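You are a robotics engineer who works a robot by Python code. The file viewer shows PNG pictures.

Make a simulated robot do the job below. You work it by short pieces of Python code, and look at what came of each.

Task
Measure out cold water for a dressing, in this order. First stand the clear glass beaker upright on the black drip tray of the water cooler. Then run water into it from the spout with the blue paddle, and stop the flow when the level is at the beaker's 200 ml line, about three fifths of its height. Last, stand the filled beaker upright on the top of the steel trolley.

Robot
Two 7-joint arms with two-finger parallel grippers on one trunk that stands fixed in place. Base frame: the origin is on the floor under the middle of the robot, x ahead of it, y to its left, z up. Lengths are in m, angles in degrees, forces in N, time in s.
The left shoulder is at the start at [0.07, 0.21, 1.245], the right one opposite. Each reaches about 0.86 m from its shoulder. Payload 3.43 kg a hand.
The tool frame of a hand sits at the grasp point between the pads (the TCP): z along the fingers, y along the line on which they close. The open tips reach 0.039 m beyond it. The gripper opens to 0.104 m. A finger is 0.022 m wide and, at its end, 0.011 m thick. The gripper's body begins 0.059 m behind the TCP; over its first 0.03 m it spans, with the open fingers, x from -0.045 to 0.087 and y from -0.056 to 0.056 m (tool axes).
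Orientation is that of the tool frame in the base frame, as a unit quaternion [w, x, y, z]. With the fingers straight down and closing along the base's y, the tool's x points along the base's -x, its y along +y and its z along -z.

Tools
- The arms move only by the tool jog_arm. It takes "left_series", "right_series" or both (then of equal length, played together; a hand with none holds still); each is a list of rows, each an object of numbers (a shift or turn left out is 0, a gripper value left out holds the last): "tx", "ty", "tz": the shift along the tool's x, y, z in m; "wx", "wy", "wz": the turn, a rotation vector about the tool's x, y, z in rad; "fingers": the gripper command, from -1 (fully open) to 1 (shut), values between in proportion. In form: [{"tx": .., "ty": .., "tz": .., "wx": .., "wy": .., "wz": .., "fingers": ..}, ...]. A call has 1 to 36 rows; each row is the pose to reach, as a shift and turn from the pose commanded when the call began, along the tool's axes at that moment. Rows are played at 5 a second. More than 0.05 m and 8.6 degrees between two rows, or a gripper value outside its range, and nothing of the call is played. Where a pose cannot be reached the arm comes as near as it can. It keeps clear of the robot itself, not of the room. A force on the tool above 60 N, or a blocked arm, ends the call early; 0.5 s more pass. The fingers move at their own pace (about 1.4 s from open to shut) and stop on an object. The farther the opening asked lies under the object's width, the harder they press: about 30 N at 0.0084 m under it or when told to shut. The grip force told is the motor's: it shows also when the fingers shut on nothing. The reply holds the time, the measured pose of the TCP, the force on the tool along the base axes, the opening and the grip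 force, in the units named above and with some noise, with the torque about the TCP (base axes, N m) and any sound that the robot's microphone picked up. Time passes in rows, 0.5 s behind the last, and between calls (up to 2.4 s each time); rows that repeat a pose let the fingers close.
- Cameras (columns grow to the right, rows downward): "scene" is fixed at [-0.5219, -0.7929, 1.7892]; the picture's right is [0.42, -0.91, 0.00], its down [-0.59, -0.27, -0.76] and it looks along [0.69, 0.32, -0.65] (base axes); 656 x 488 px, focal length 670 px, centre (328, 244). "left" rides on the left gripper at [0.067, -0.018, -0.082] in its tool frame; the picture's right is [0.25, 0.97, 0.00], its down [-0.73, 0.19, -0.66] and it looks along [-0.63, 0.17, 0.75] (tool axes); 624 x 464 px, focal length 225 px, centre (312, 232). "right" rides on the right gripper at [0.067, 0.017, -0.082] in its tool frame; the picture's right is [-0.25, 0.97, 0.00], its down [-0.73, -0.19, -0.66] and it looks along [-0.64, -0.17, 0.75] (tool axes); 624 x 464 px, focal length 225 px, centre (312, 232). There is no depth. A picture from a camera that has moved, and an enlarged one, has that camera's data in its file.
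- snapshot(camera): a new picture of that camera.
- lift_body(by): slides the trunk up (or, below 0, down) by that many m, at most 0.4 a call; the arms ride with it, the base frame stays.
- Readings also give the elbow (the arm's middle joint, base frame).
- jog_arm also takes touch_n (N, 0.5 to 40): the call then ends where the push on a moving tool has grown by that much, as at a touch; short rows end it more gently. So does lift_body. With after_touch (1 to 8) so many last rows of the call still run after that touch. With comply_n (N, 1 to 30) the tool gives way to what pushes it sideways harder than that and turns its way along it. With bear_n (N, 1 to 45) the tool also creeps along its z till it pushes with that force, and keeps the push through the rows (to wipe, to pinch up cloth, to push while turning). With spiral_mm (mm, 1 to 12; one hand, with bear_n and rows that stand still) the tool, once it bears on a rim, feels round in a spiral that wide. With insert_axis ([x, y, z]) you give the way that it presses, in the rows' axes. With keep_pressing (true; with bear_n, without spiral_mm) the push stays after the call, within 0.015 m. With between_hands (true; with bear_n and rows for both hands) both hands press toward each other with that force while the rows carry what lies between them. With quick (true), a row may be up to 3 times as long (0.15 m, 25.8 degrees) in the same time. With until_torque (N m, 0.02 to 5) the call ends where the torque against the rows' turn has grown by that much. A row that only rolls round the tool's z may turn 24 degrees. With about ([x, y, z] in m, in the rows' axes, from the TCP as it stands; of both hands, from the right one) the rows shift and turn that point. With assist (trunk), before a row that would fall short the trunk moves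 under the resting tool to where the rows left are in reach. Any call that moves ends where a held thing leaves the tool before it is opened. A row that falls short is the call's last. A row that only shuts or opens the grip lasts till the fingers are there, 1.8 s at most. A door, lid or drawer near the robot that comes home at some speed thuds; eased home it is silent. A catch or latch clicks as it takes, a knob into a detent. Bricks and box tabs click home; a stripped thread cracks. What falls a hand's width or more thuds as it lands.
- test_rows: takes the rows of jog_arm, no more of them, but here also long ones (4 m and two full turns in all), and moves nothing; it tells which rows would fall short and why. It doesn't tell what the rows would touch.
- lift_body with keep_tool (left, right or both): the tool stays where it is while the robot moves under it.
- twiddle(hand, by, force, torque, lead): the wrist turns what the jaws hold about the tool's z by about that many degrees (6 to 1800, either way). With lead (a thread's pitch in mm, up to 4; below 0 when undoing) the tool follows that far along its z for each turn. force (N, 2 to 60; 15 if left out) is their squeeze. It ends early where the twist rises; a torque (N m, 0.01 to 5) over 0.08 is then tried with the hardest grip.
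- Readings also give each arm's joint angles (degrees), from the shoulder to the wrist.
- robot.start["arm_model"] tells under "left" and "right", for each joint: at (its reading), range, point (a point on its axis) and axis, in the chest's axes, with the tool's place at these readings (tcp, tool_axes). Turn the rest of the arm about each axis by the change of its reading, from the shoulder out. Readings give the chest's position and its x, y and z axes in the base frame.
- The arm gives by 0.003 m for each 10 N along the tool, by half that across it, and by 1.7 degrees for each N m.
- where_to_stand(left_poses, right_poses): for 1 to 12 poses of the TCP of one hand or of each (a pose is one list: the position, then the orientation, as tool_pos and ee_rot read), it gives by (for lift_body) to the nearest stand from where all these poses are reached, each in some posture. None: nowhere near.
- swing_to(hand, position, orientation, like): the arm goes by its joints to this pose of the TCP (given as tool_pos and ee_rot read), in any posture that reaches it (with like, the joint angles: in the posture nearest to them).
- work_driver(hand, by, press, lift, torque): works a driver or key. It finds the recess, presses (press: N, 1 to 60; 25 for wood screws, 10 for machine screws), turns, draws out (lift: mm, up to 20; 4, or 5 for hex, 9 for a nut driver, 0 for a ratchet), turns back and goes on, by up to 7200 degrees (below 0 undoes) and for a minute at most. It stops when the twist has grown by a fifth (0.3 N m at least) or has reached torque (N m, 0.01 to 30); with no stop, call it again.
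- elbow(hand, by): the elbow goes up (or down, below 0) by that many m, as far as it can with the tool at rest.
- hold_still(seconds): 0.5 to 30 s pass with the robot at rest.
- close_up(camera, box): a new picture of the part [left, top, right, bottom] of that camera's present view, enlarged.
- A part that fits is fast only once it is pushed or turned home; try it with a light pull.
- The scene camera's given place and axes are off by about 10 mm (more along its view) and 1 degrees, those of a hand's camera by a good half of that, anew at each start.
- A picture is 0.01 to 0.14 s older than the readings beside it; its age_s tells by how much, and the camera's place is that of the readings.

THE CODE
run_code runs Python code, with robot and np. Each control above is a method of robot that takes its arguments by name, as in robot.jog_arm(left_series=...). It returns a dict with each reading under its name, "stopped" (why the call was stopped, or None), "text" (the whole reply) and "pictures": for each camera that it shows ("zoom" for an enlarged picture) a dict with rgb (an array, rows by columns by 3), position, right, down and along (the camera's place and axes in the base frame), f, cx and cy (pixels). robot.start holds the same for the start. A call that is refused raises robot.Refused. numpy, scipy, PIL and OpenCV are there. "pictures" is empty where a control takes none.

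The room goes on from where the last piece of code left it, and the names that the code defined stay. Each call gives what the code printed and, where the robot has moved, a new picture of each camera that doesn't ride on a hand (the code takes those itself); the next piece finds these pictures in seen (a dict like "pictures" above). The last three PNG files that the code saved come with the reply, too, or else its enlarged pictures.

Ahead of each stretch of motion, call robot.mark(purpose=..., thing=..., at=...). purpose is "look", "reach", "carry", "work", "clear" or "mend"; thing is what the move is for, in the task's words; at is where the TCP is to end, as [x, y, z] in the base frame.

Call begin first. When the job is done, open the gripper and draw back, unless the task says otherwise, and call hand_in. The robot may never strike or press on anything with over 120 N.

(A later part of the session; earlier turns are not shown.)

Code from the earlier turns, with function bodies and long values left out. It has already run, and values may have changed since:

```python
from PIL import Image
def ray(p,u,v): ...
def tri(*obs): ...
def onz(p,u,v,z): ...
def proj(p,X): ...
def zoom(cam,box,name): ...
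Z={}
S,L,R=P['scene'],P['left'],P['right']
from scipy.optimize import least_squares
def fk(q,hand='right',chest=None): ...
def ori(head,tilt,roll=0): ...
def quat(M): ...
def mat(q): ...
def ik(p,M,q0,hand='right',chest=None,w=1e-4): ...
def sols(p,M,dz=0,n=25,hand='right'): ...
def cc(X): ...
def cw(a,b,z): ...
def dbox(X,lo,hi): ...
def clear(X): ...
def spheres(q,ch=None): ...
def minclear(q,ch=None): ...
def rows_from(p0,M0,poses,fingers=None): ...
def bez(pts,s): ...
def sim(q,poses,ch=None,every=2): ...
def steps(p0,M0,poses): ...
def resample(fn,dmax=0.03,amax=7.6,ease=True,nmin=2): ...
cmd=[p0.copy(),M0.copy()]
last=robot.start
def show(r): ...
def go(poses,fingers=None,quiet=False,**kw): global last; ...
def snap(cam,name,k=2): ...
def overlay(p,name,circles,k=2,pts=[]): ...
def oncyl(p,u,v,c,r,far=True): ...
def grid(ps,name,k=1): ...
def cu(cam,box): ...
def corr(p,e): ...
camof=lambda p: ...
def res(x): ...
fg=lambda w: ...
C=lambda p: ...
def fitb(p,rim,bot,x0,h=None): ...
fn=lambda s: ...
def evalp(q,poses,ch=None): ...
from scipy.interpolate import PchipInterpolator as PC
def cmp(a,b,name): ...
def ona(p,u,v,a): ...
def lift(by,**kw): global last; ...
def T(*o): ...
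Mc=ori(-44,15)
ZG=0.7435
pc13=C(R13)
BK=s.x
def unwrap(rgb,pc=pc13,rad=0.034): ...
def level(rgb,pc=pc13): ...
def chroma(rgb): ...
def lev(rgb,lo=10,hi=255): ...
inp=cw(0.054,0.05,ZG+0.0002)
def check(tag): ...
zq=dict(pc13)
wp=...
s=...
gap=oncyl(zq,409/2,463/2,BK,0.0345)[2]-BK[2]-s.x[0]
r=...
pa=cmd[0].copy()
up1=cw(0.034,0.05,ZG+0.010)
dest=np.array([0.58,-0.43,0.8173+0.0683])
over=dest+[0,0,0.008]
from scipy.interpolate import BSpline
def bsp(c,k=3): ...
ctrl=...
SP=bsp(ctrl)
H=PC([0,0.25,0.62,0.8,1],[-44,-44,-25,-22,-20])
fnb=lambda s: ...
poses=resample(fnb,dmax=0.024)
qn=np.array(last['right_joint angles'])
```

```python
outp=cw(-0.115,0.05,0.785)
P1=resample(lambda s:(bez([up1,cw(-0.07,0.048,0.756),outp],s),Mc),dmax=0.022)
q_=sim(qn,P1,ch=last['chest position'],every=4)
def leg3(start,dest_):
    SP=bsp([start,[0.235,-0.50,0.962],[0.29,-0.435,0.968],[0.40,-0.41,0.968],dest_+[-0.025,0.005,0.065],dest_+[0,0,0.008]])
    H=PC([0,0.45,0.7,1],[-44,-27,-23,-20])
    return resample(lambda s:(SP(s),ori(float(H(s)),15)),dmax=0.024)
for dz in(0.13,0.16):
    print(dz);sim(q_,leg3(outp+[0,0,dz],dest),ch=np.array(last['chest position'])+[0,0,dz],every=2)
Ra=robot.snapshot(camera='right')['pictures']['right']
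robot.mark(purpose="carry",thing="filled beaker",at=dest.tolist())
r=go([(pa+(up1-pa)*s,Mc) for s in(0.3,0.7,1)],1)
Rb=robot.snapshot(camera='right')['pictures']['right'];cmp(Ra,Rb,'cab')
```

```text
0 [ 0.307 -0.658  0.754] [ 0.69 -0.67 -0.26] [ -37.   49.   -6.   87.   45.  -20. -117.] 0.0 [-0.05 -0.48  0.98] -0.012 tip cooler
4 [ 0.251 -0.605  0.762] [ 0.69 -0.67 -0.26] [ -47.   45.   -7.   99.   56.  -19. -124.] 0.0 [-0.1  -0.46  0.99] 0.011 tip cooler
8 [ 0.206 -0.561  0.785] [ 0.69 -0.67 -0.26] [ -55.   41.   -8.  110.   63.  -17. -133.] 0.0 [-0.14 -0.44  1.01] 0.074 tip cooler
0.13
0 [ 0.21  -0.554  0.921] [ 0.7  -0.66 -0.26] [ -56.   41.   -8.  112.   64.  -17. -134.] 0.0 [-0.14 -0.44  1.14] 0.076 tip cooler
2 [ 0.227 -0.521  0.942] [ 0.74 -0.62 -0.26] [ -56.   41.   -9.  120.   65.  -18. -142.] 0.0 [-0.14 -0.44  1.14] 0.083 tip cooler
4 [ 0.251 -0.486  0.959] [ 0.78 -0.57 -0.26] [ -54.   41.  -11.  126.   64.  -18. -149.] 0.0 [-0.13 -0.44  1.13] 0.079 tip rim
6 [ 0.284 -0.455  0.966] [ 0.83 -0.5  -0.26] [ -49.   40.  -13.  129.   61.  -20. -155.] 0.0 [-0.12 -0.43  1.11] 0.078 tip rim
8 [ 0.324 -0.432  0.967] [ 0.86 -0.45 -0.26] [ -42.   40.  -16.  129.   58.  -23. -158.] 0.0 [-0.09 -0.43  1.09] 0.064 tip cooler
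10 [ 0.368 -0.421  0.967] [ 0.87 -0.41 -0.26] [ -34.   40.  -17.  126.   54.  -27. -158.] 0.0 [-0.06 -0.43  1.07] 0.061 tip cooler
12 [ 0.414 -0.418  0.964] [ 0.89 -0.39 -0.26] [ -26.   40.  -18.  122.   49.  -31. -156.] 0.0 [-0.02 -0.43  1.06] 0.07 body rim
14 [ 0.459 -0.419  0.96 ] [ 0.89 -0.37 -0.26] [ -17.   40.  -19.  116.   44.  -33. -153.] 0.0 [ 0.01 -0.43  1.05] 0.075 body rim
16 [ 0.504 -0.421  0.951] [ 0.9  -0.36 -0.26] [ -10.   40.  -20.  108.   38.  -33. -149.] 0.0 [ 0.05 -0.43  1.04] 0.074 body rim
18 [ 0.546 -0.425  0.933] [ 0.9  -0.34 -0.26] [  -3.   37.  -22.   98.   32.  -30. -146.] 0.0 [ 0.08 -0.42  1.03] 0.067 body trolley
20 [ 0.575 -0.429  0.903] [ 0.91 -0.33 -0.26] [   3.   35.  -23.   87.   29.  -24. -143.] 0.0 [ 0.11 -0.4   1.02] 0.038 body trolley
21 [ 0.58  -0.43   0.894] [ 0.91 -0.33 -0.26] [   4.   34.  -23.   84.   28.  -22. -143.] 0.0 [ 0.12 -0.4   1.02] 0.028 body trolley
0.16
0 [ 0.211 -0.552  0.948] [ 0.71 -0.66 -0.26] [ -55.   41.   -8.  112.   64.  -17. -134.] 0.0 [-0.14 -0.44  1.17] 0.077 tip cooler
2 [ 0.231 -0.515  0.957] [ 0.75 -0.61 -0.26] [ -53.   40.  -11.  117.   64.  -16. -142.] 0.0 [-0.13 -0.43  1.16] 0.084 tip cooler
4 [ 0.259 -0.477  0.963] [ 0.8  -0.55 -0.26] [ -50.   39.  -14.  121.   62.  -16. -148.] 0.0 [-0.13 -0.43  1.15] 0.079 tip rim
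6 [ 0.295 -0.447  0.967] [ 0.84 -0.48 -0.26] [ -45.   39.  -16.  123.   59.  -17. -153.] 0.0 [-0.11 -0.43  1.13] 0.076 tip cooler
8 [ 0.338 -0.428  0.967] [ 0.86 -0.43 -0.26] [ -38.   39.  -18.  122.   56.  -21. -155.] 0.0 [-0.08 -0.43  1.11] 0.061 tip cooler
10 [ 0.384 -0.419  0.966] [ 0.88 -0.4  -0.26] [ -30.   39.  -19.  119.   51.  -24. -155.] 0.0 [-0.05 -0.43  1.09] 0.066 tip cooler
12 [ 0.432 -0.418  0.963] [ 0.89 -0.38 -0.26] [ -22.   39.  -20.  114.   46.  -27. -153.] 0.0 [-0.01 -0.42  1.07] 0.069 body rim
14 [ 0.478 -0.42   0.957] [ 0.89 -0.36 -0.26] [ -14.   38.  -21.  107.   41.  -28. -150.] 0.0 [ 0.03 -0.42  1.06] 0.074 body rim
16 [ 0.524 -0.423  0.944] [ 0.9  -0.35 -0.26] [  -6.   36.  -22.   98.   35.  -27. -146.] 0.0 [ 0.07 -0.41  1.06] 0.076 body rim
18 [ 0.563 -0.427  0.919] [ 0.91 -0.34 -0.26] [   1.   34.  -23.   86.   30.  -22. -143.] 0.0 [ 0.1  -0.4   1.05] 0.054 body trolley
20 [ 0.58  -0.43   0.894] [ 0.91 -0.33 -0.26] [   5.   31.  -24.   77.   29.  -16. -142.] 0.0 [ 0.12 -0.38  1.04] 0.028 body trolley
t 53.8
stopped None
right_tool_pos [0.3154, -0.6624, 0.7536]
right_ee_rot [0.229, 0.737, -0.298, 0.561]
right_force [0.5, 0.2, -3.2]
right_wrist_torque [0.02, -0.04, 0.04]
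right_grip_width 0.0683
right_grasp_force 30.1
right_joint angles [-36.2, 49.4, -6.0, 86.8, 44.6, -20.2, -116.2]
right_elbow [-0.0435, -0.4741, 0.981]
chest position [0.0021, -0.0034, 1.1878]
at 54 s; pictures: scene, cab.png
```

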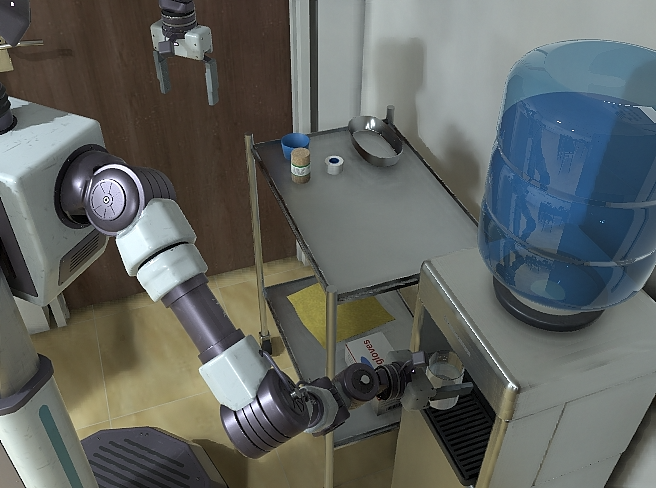

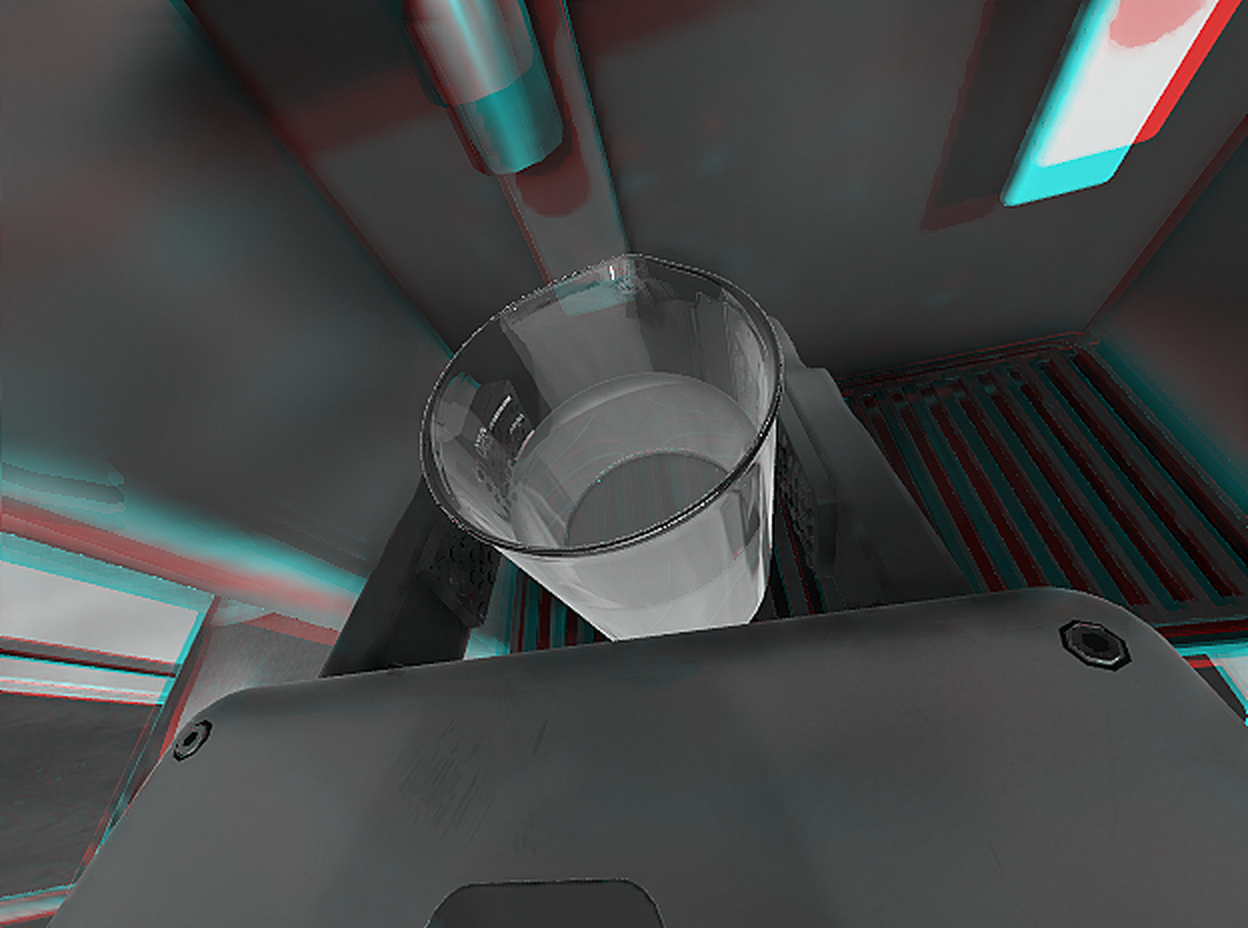

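```python
robot.mark(purpose="carry",thing="filled beaker",at=dest.tolist())
r=go(P1,1,quiet=True)
if not r['stopped']:
    r=lift(0.15)
    P3=leg3(cmd[0].copy(),dest)
    print(len(P3),robot.test_rows(right_series=rows_from(*cmd,P3))['text'])
    Rc=robot.snapshot(camera='right')['pictures']['right'];cmp(Ra,Rc,'cac');print(lev(Rc['rgb'],150),cmd[0])
    Image.fromarray(Rc['rgb']).resize((1248,928),Image.LANCZOS).save('rc2.png')
else: show(r)
```

```text
t 58.5
stopped None
right_tool_pos [0.2081, -0.5611, 0.9349]
right_ee_rot [0.227, 0.736, -0.297, 0.565]
right_force [-0.5, 0.1, -3.0]
right_wrist_torque [-0.03, 0.01, -0.03]
right_grip_width 0.0683
right_grasp_force 30.2
right_joint angles [-55.4, 41.3, -8.0, 110.7, 64.3, -16.8, -132.9]
right_elbow [-0.1364, -0.4408, 1.1614]
chest position [0.0027, -0.004, 1.3366]
21 every row is in reach
(195.4356846473029, 0.05896488436985633) [ 0.2062 -0.5615  0.935 ]
at 58 s; pictures: scene, cac.png, rc2.png
```

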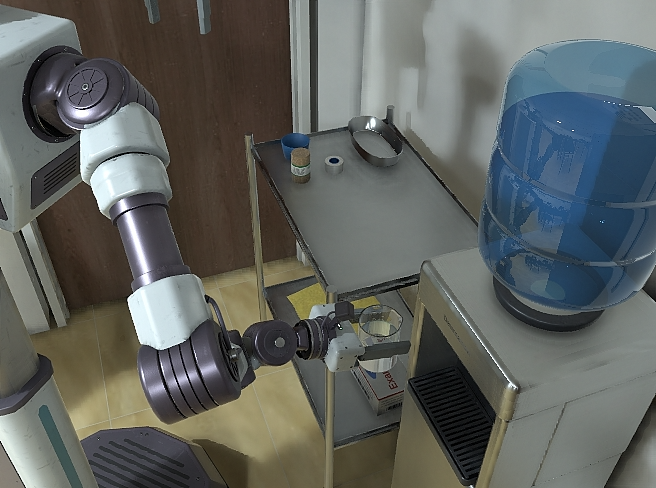

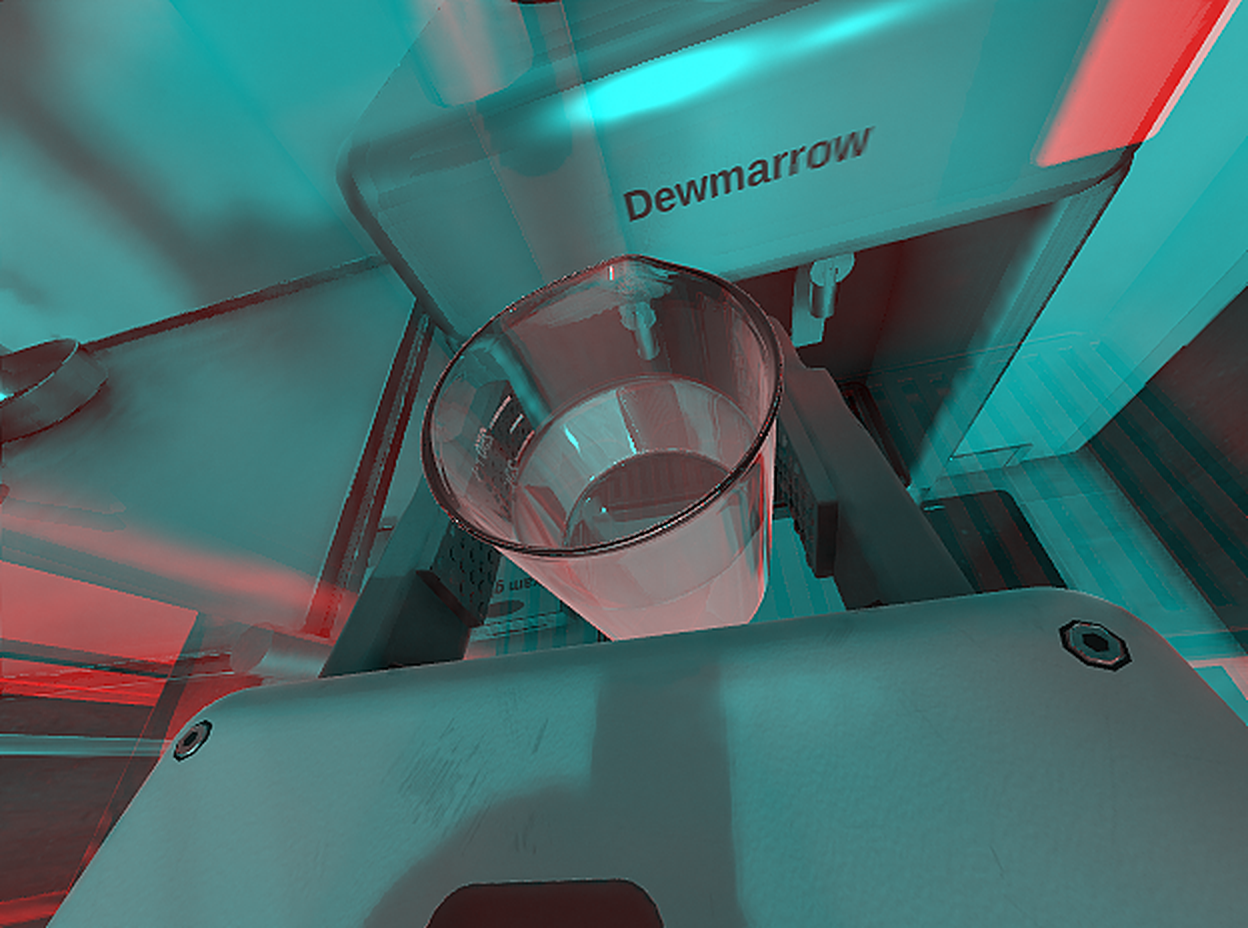

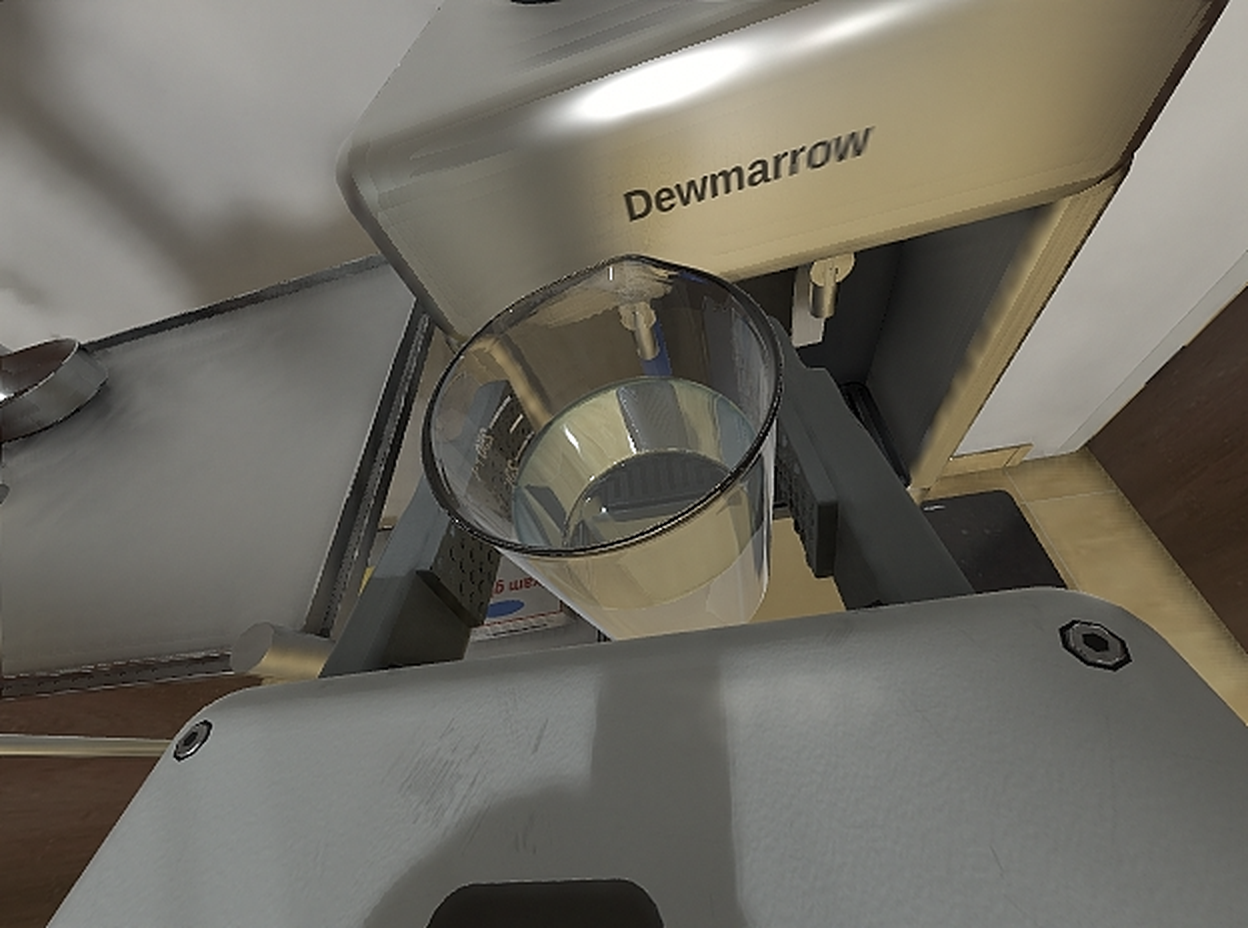

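```python
robot.mark(purpose="carry",thing="filled beaker",at=dest.tolist())
r=go(P3,1)
if not r['stopped']:
    pa=cmd[0].copy();Md=cmd[1].copy()
    r=go([(pa+[0,0,-0.002*i],Md) for i in range(1,9)],1,touch_n=4)
    Rd=snap('right','rd')
```

```text
t 63.2
stopped None
right_tool_pos [0.5815, -0.4296, 0.8931]
right_ee_rot [0.105, 0.781, -0.138, 0.601]
right_force [-0.5, -1.2, -2.7]
right_wrist_torque [0.02, 0.0, 0.0]
right_grip_width 0.0683
right_grasp_force 29.6
right_joint angles [4.0, 32.7, -24.8, 80.7, 29.8, -18.4, -141.9]
right_elbow [0.1229, -0.3919, 1.0376]
chest position [0.0047, -0.0032, 1.339]
t 65.0
stopped stopped in row 6 (right hand): the force on the tool changed by as much as was asked; the commanded pose now lies on the row's line, as far along as the tool got
right_tool_pos [0.5809, -0.43, 0.8851]
right_ee_rot [0.104, 0.781, -0.137, 0.6]
right_force [-1.1, 0.1, -2.2]
right_wrist_torque [0.01, 0.02, 0.02]
right_grip_width 0.0683
right_grasp_force 29.3
right_joint angles [4.4, 32.1, -25.1, 78.8, 29.8, -17.1, -141.5]
right_elbow [0.121, -0.3867, 1.0353]
chest position [0.0049, -0.0032, 1.3389]
at 65 s; pictures: scene, rd.png
```

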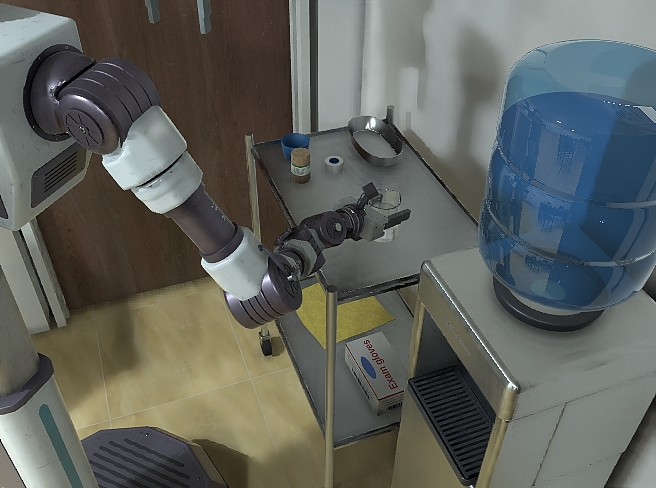

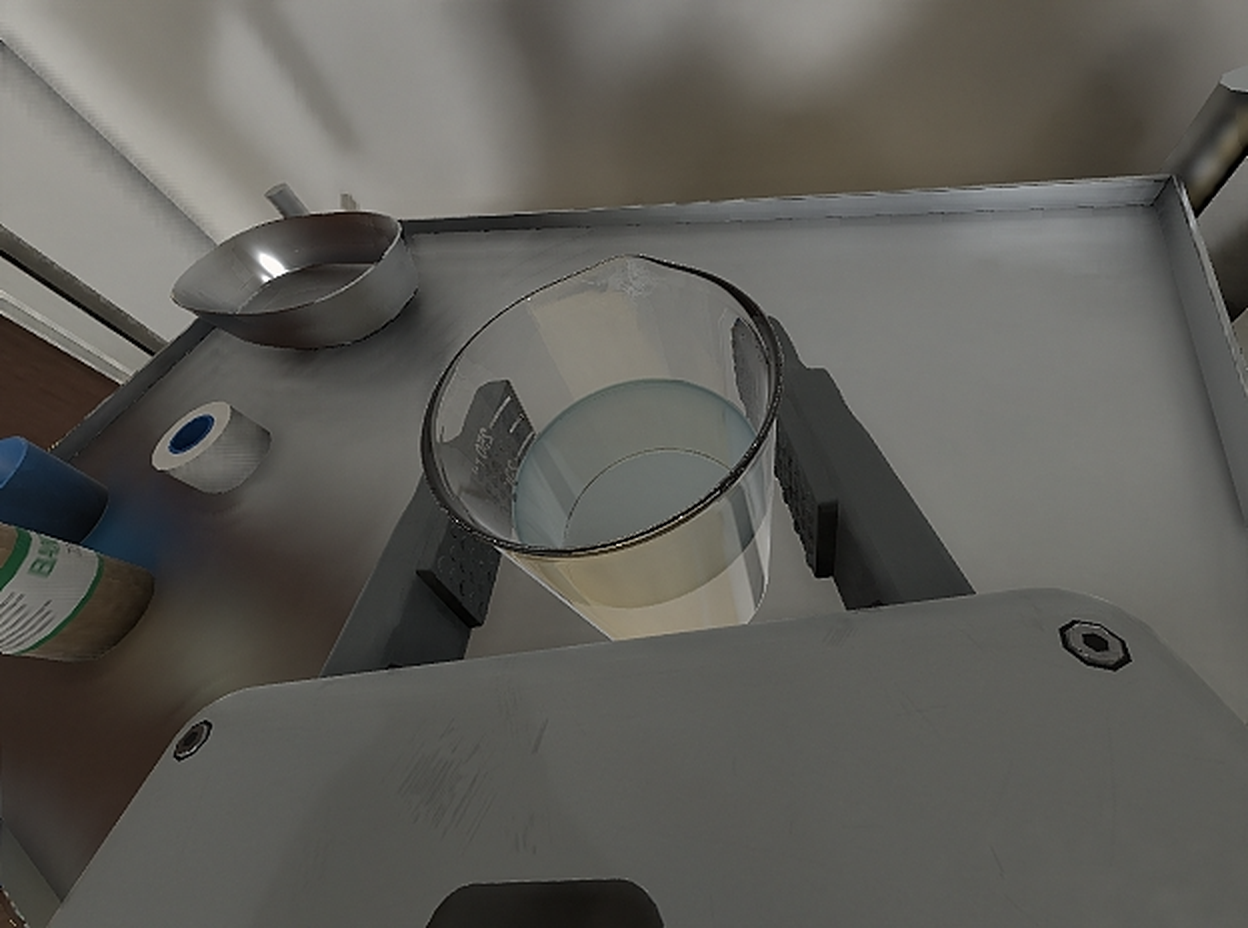

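```python
pa=cmd[0]+[0,0,-0.0005];Md=cmd[1].copy()
endp=pa-0.13*Md[:,2]+[0,0.01,0.05]
back=resample(lambda s:(bez([pa,pa-0.09*Md[:,2],endp],s),Md),dmax=0.028)
poses=[(pa,Md)]*3+back
t=robot.test_rows(right_series=rows_from(*cmd,poses))['text'];print(t)
robot.mark(purpose="clear",thing="filled beaker",at=endp.tolist())
r=go(poses,[1]+[-1]*(len(poses)-1))
Re=snap('right','re')
u,v=proj(C(S),dest+[0,0,-0.02]);Z['fs']=cu('scene',[int(u-40),int(v-30),int(u+40),int(v+30)])
u,v=proj(C(Re),dest+[0,0,-0.02]);Z['fr']=cu('right',[int(u-75),int(v-60),int(u+75),int(v+52)])
for k in('fs','fr'):
    a=Z[k]['rgb'].astype(float);Image.fromarray(np.clip(a*1.5,0,255).astype(np.uint8)).resize((a.shape[1]*2,a.shape[0]*2),Image.LANCZOS).save(k+'.png')
```

```text
every row is in reach
t 68.3
stopped None
right_tool_pos [0.4638, -0.3759, 0.9689]
right_ee_rot [0.105, 0.782, -0.138, 0.599]
right_force [0.0, -0.1, -0.2]
right_wrist_torque [0.01, 0.01, 0.0]
right_grip_width 0.1036
right_grasp_force 0.0
right_joint angles [-15.5, 36.6, -24.4, 116.4, 47.1, -30.9, -159.1]
right_elbow [0.0189, -0.4106, 1.0489]
chest position [0.0033, -0.0016, 1.3402]
at 68 s; pictures: scene, re.png, fs.png, fr.png
```

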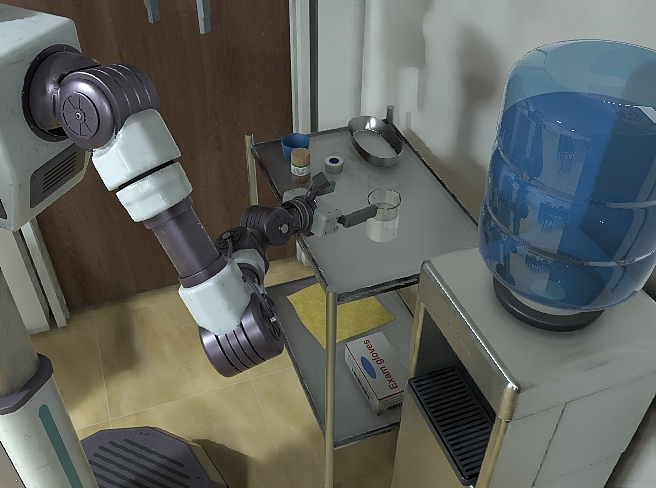

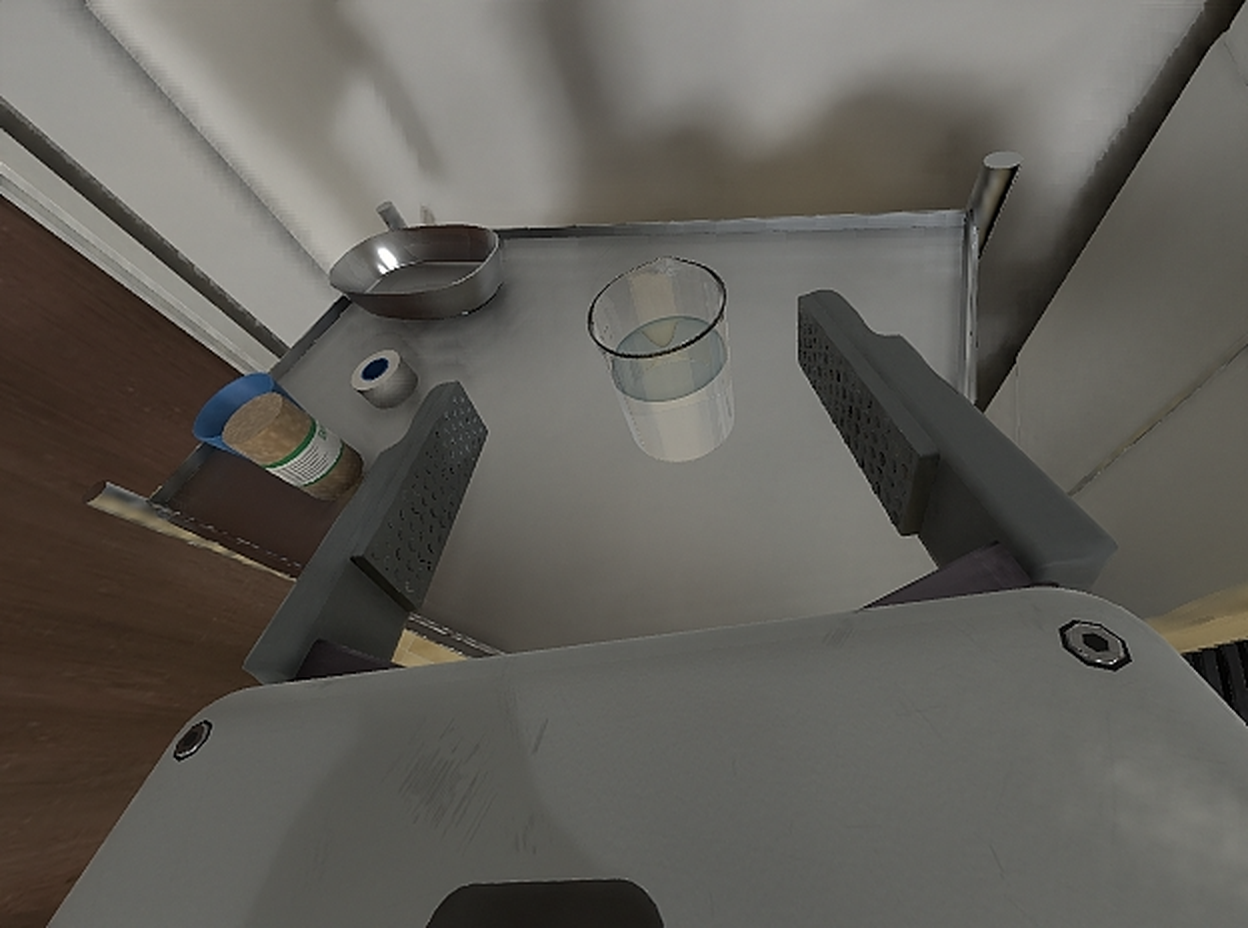

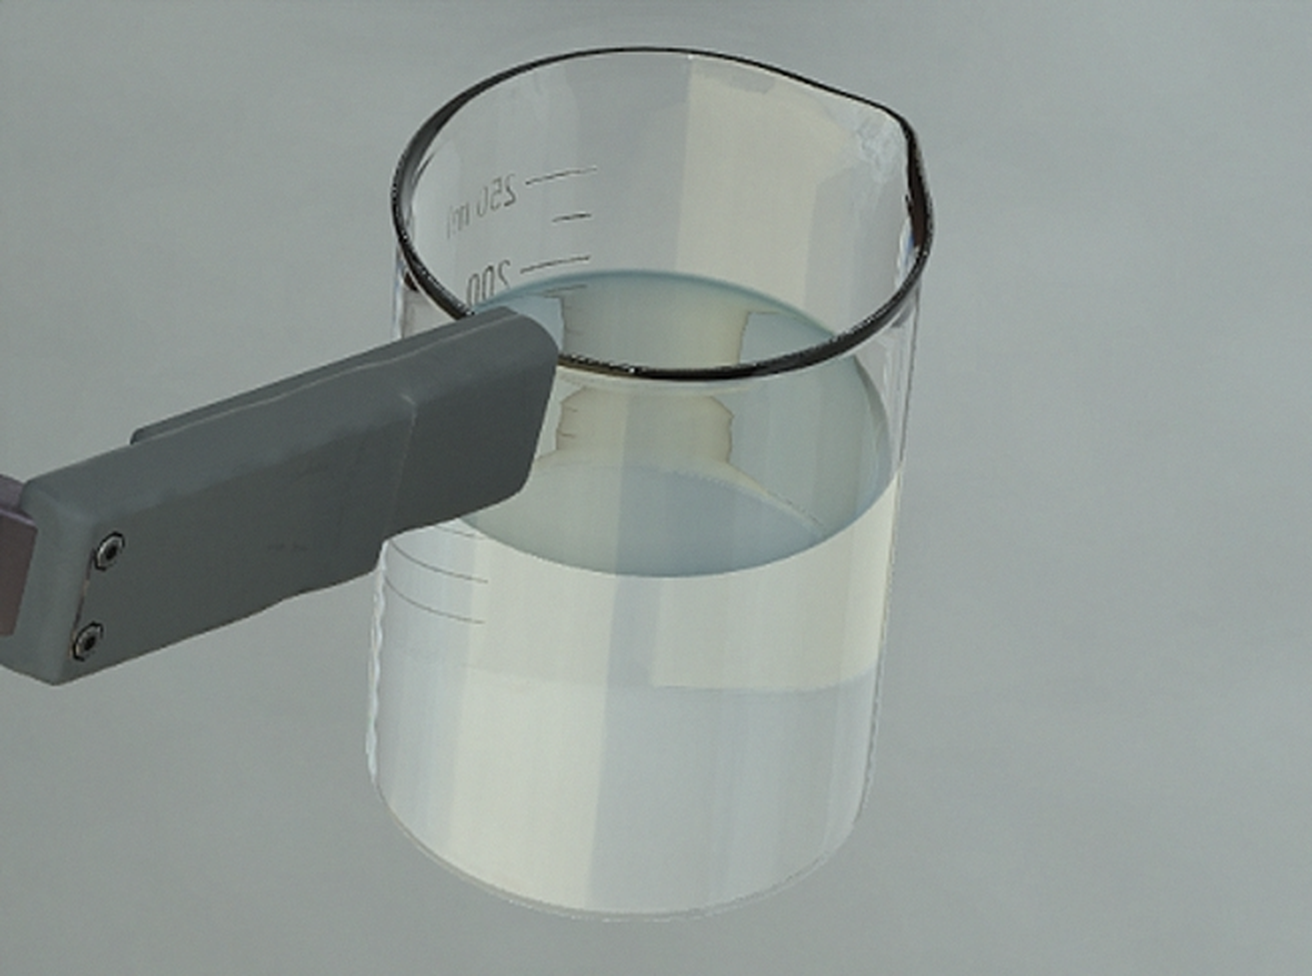

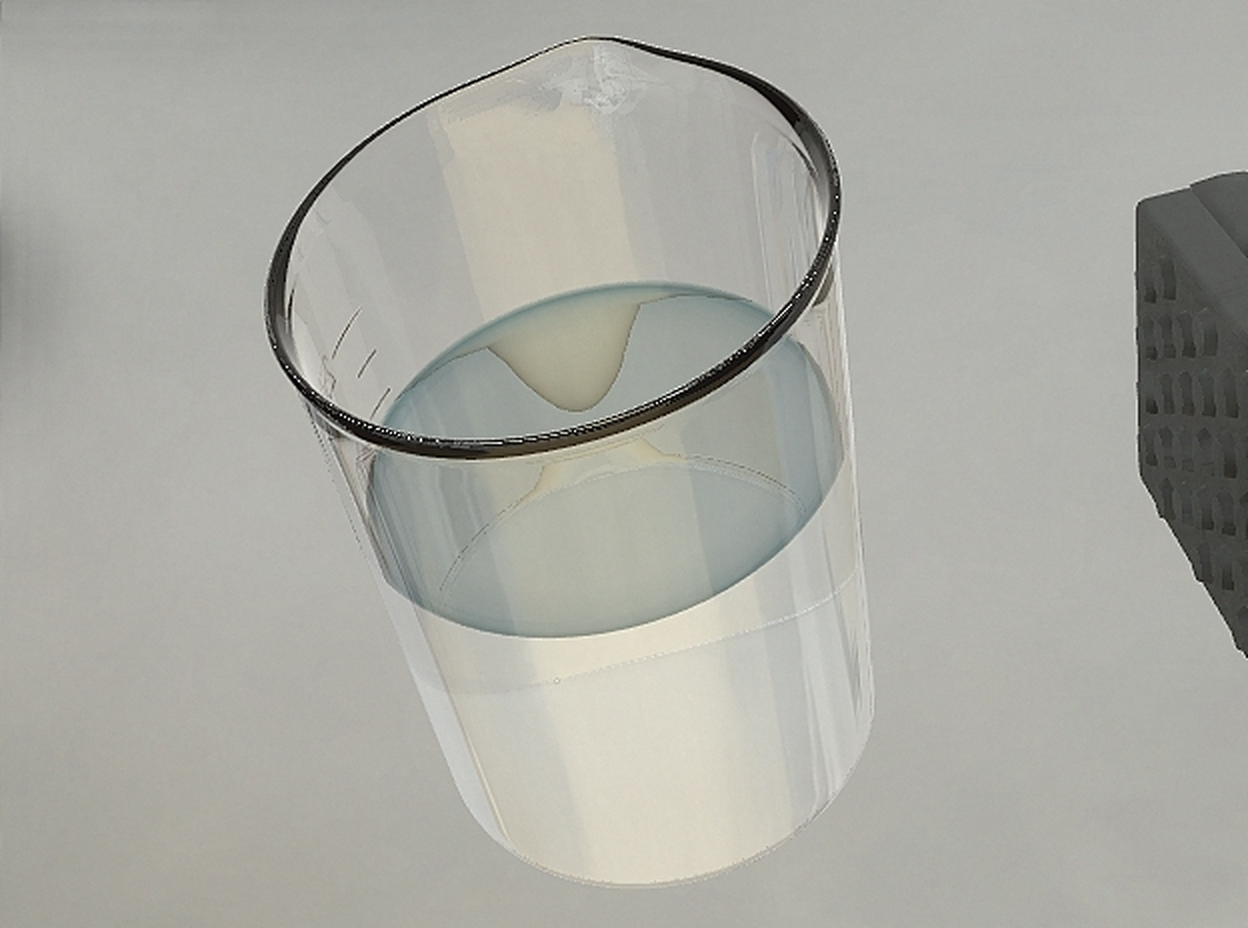

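```python
pc=C(Z['fr'])
rimf=np.array([(275,320),(295,235),(345,165),(420,108),(720,67),(790,108),(832,195),(805,295),(740,362),(660,408),(570,438),(460,449),(370,433),(305,390)])/2
botf=np.array([(470,820),(530,866),(630,889),(730,873),(810,826),(862,762)])/2
xf,e=fitb(Z['fr'],rimf,botf,np.array([0.58,-0.43,0.817]),h=0.095);print(xf,e)
wf=np.array([(400,398),(460,343),(550,298),(650,281),(740,295),(810,520),(740,578),(650,622),(550,638),(460,626)])/2
s=least_squares(lambda x:[np.linalg.norm(onz(pc,u,v,xf[2]+x[0])[:2]-xf[:2])-x[1] for u,v in wf],[0.058,0.033],x_scale=.01);print('water h,r',s.x,s.x[0]/0.095)
print('marks 250,225,200',[round(oncyl(pc,u/2,v/2,xf,0.035)[2]-xf[2],4) for u,v in((360,310),(375,351),(389,389))])
grid([cu('scene',[380,340,560,488]),cu('scene',[230,90,490,300]),cu('scene',[200,300,430,488])],'fin')
```

```text
[ 0.5836 -0.4275  0.8145  0.095 ] 0.001068256193020957
water h,r [0.0593 0.0338] 0.6243620325416446
marks 250,225,200 [np.float64(0.0757), np.float64(0.0682), np.float64(0.0608)]
at 68 s; pictures: fin.png
```

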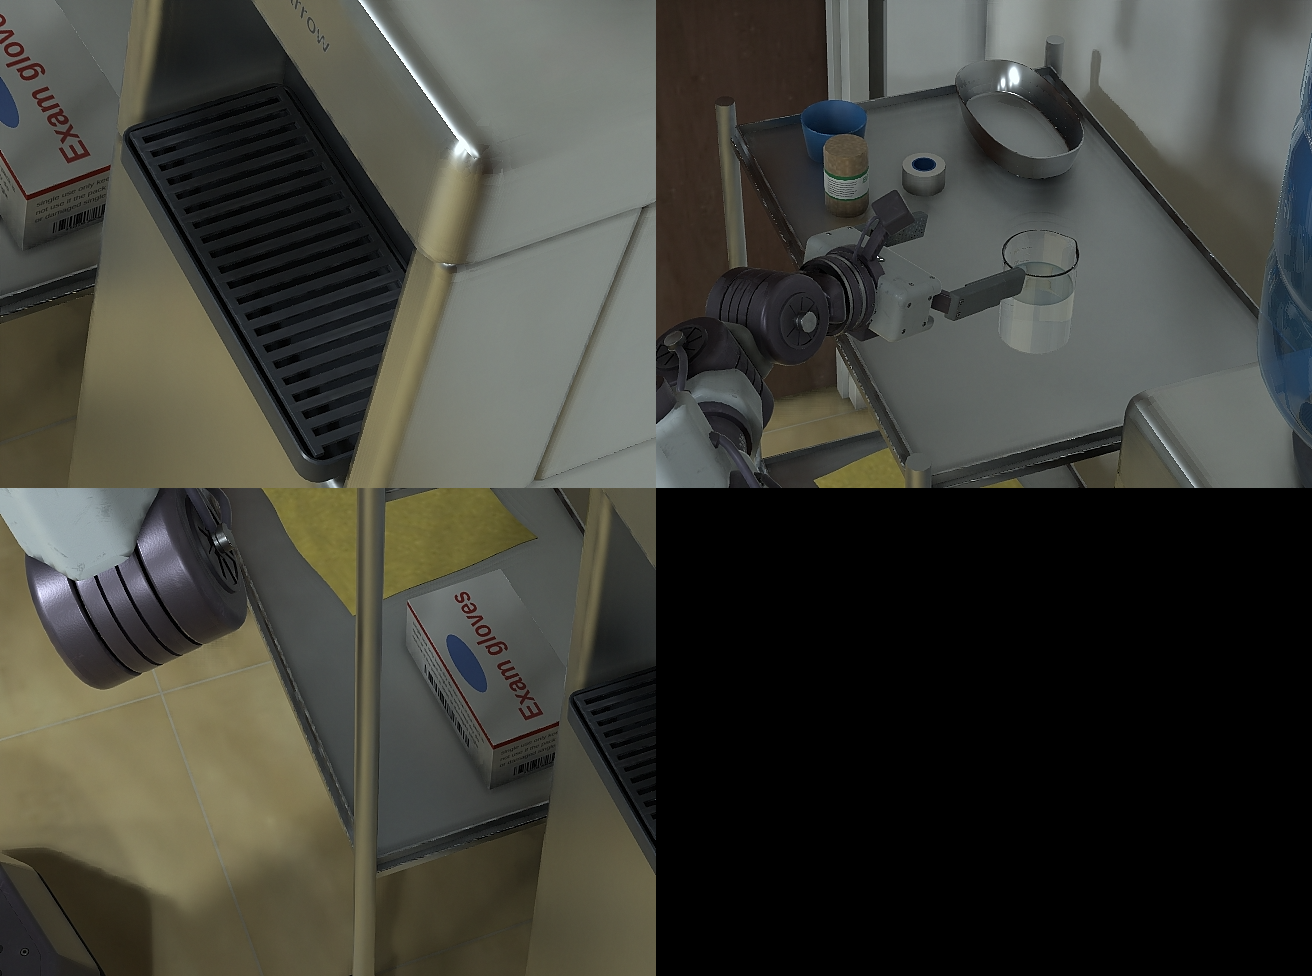

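Request:
hand_in()

```text
Handed in.
```

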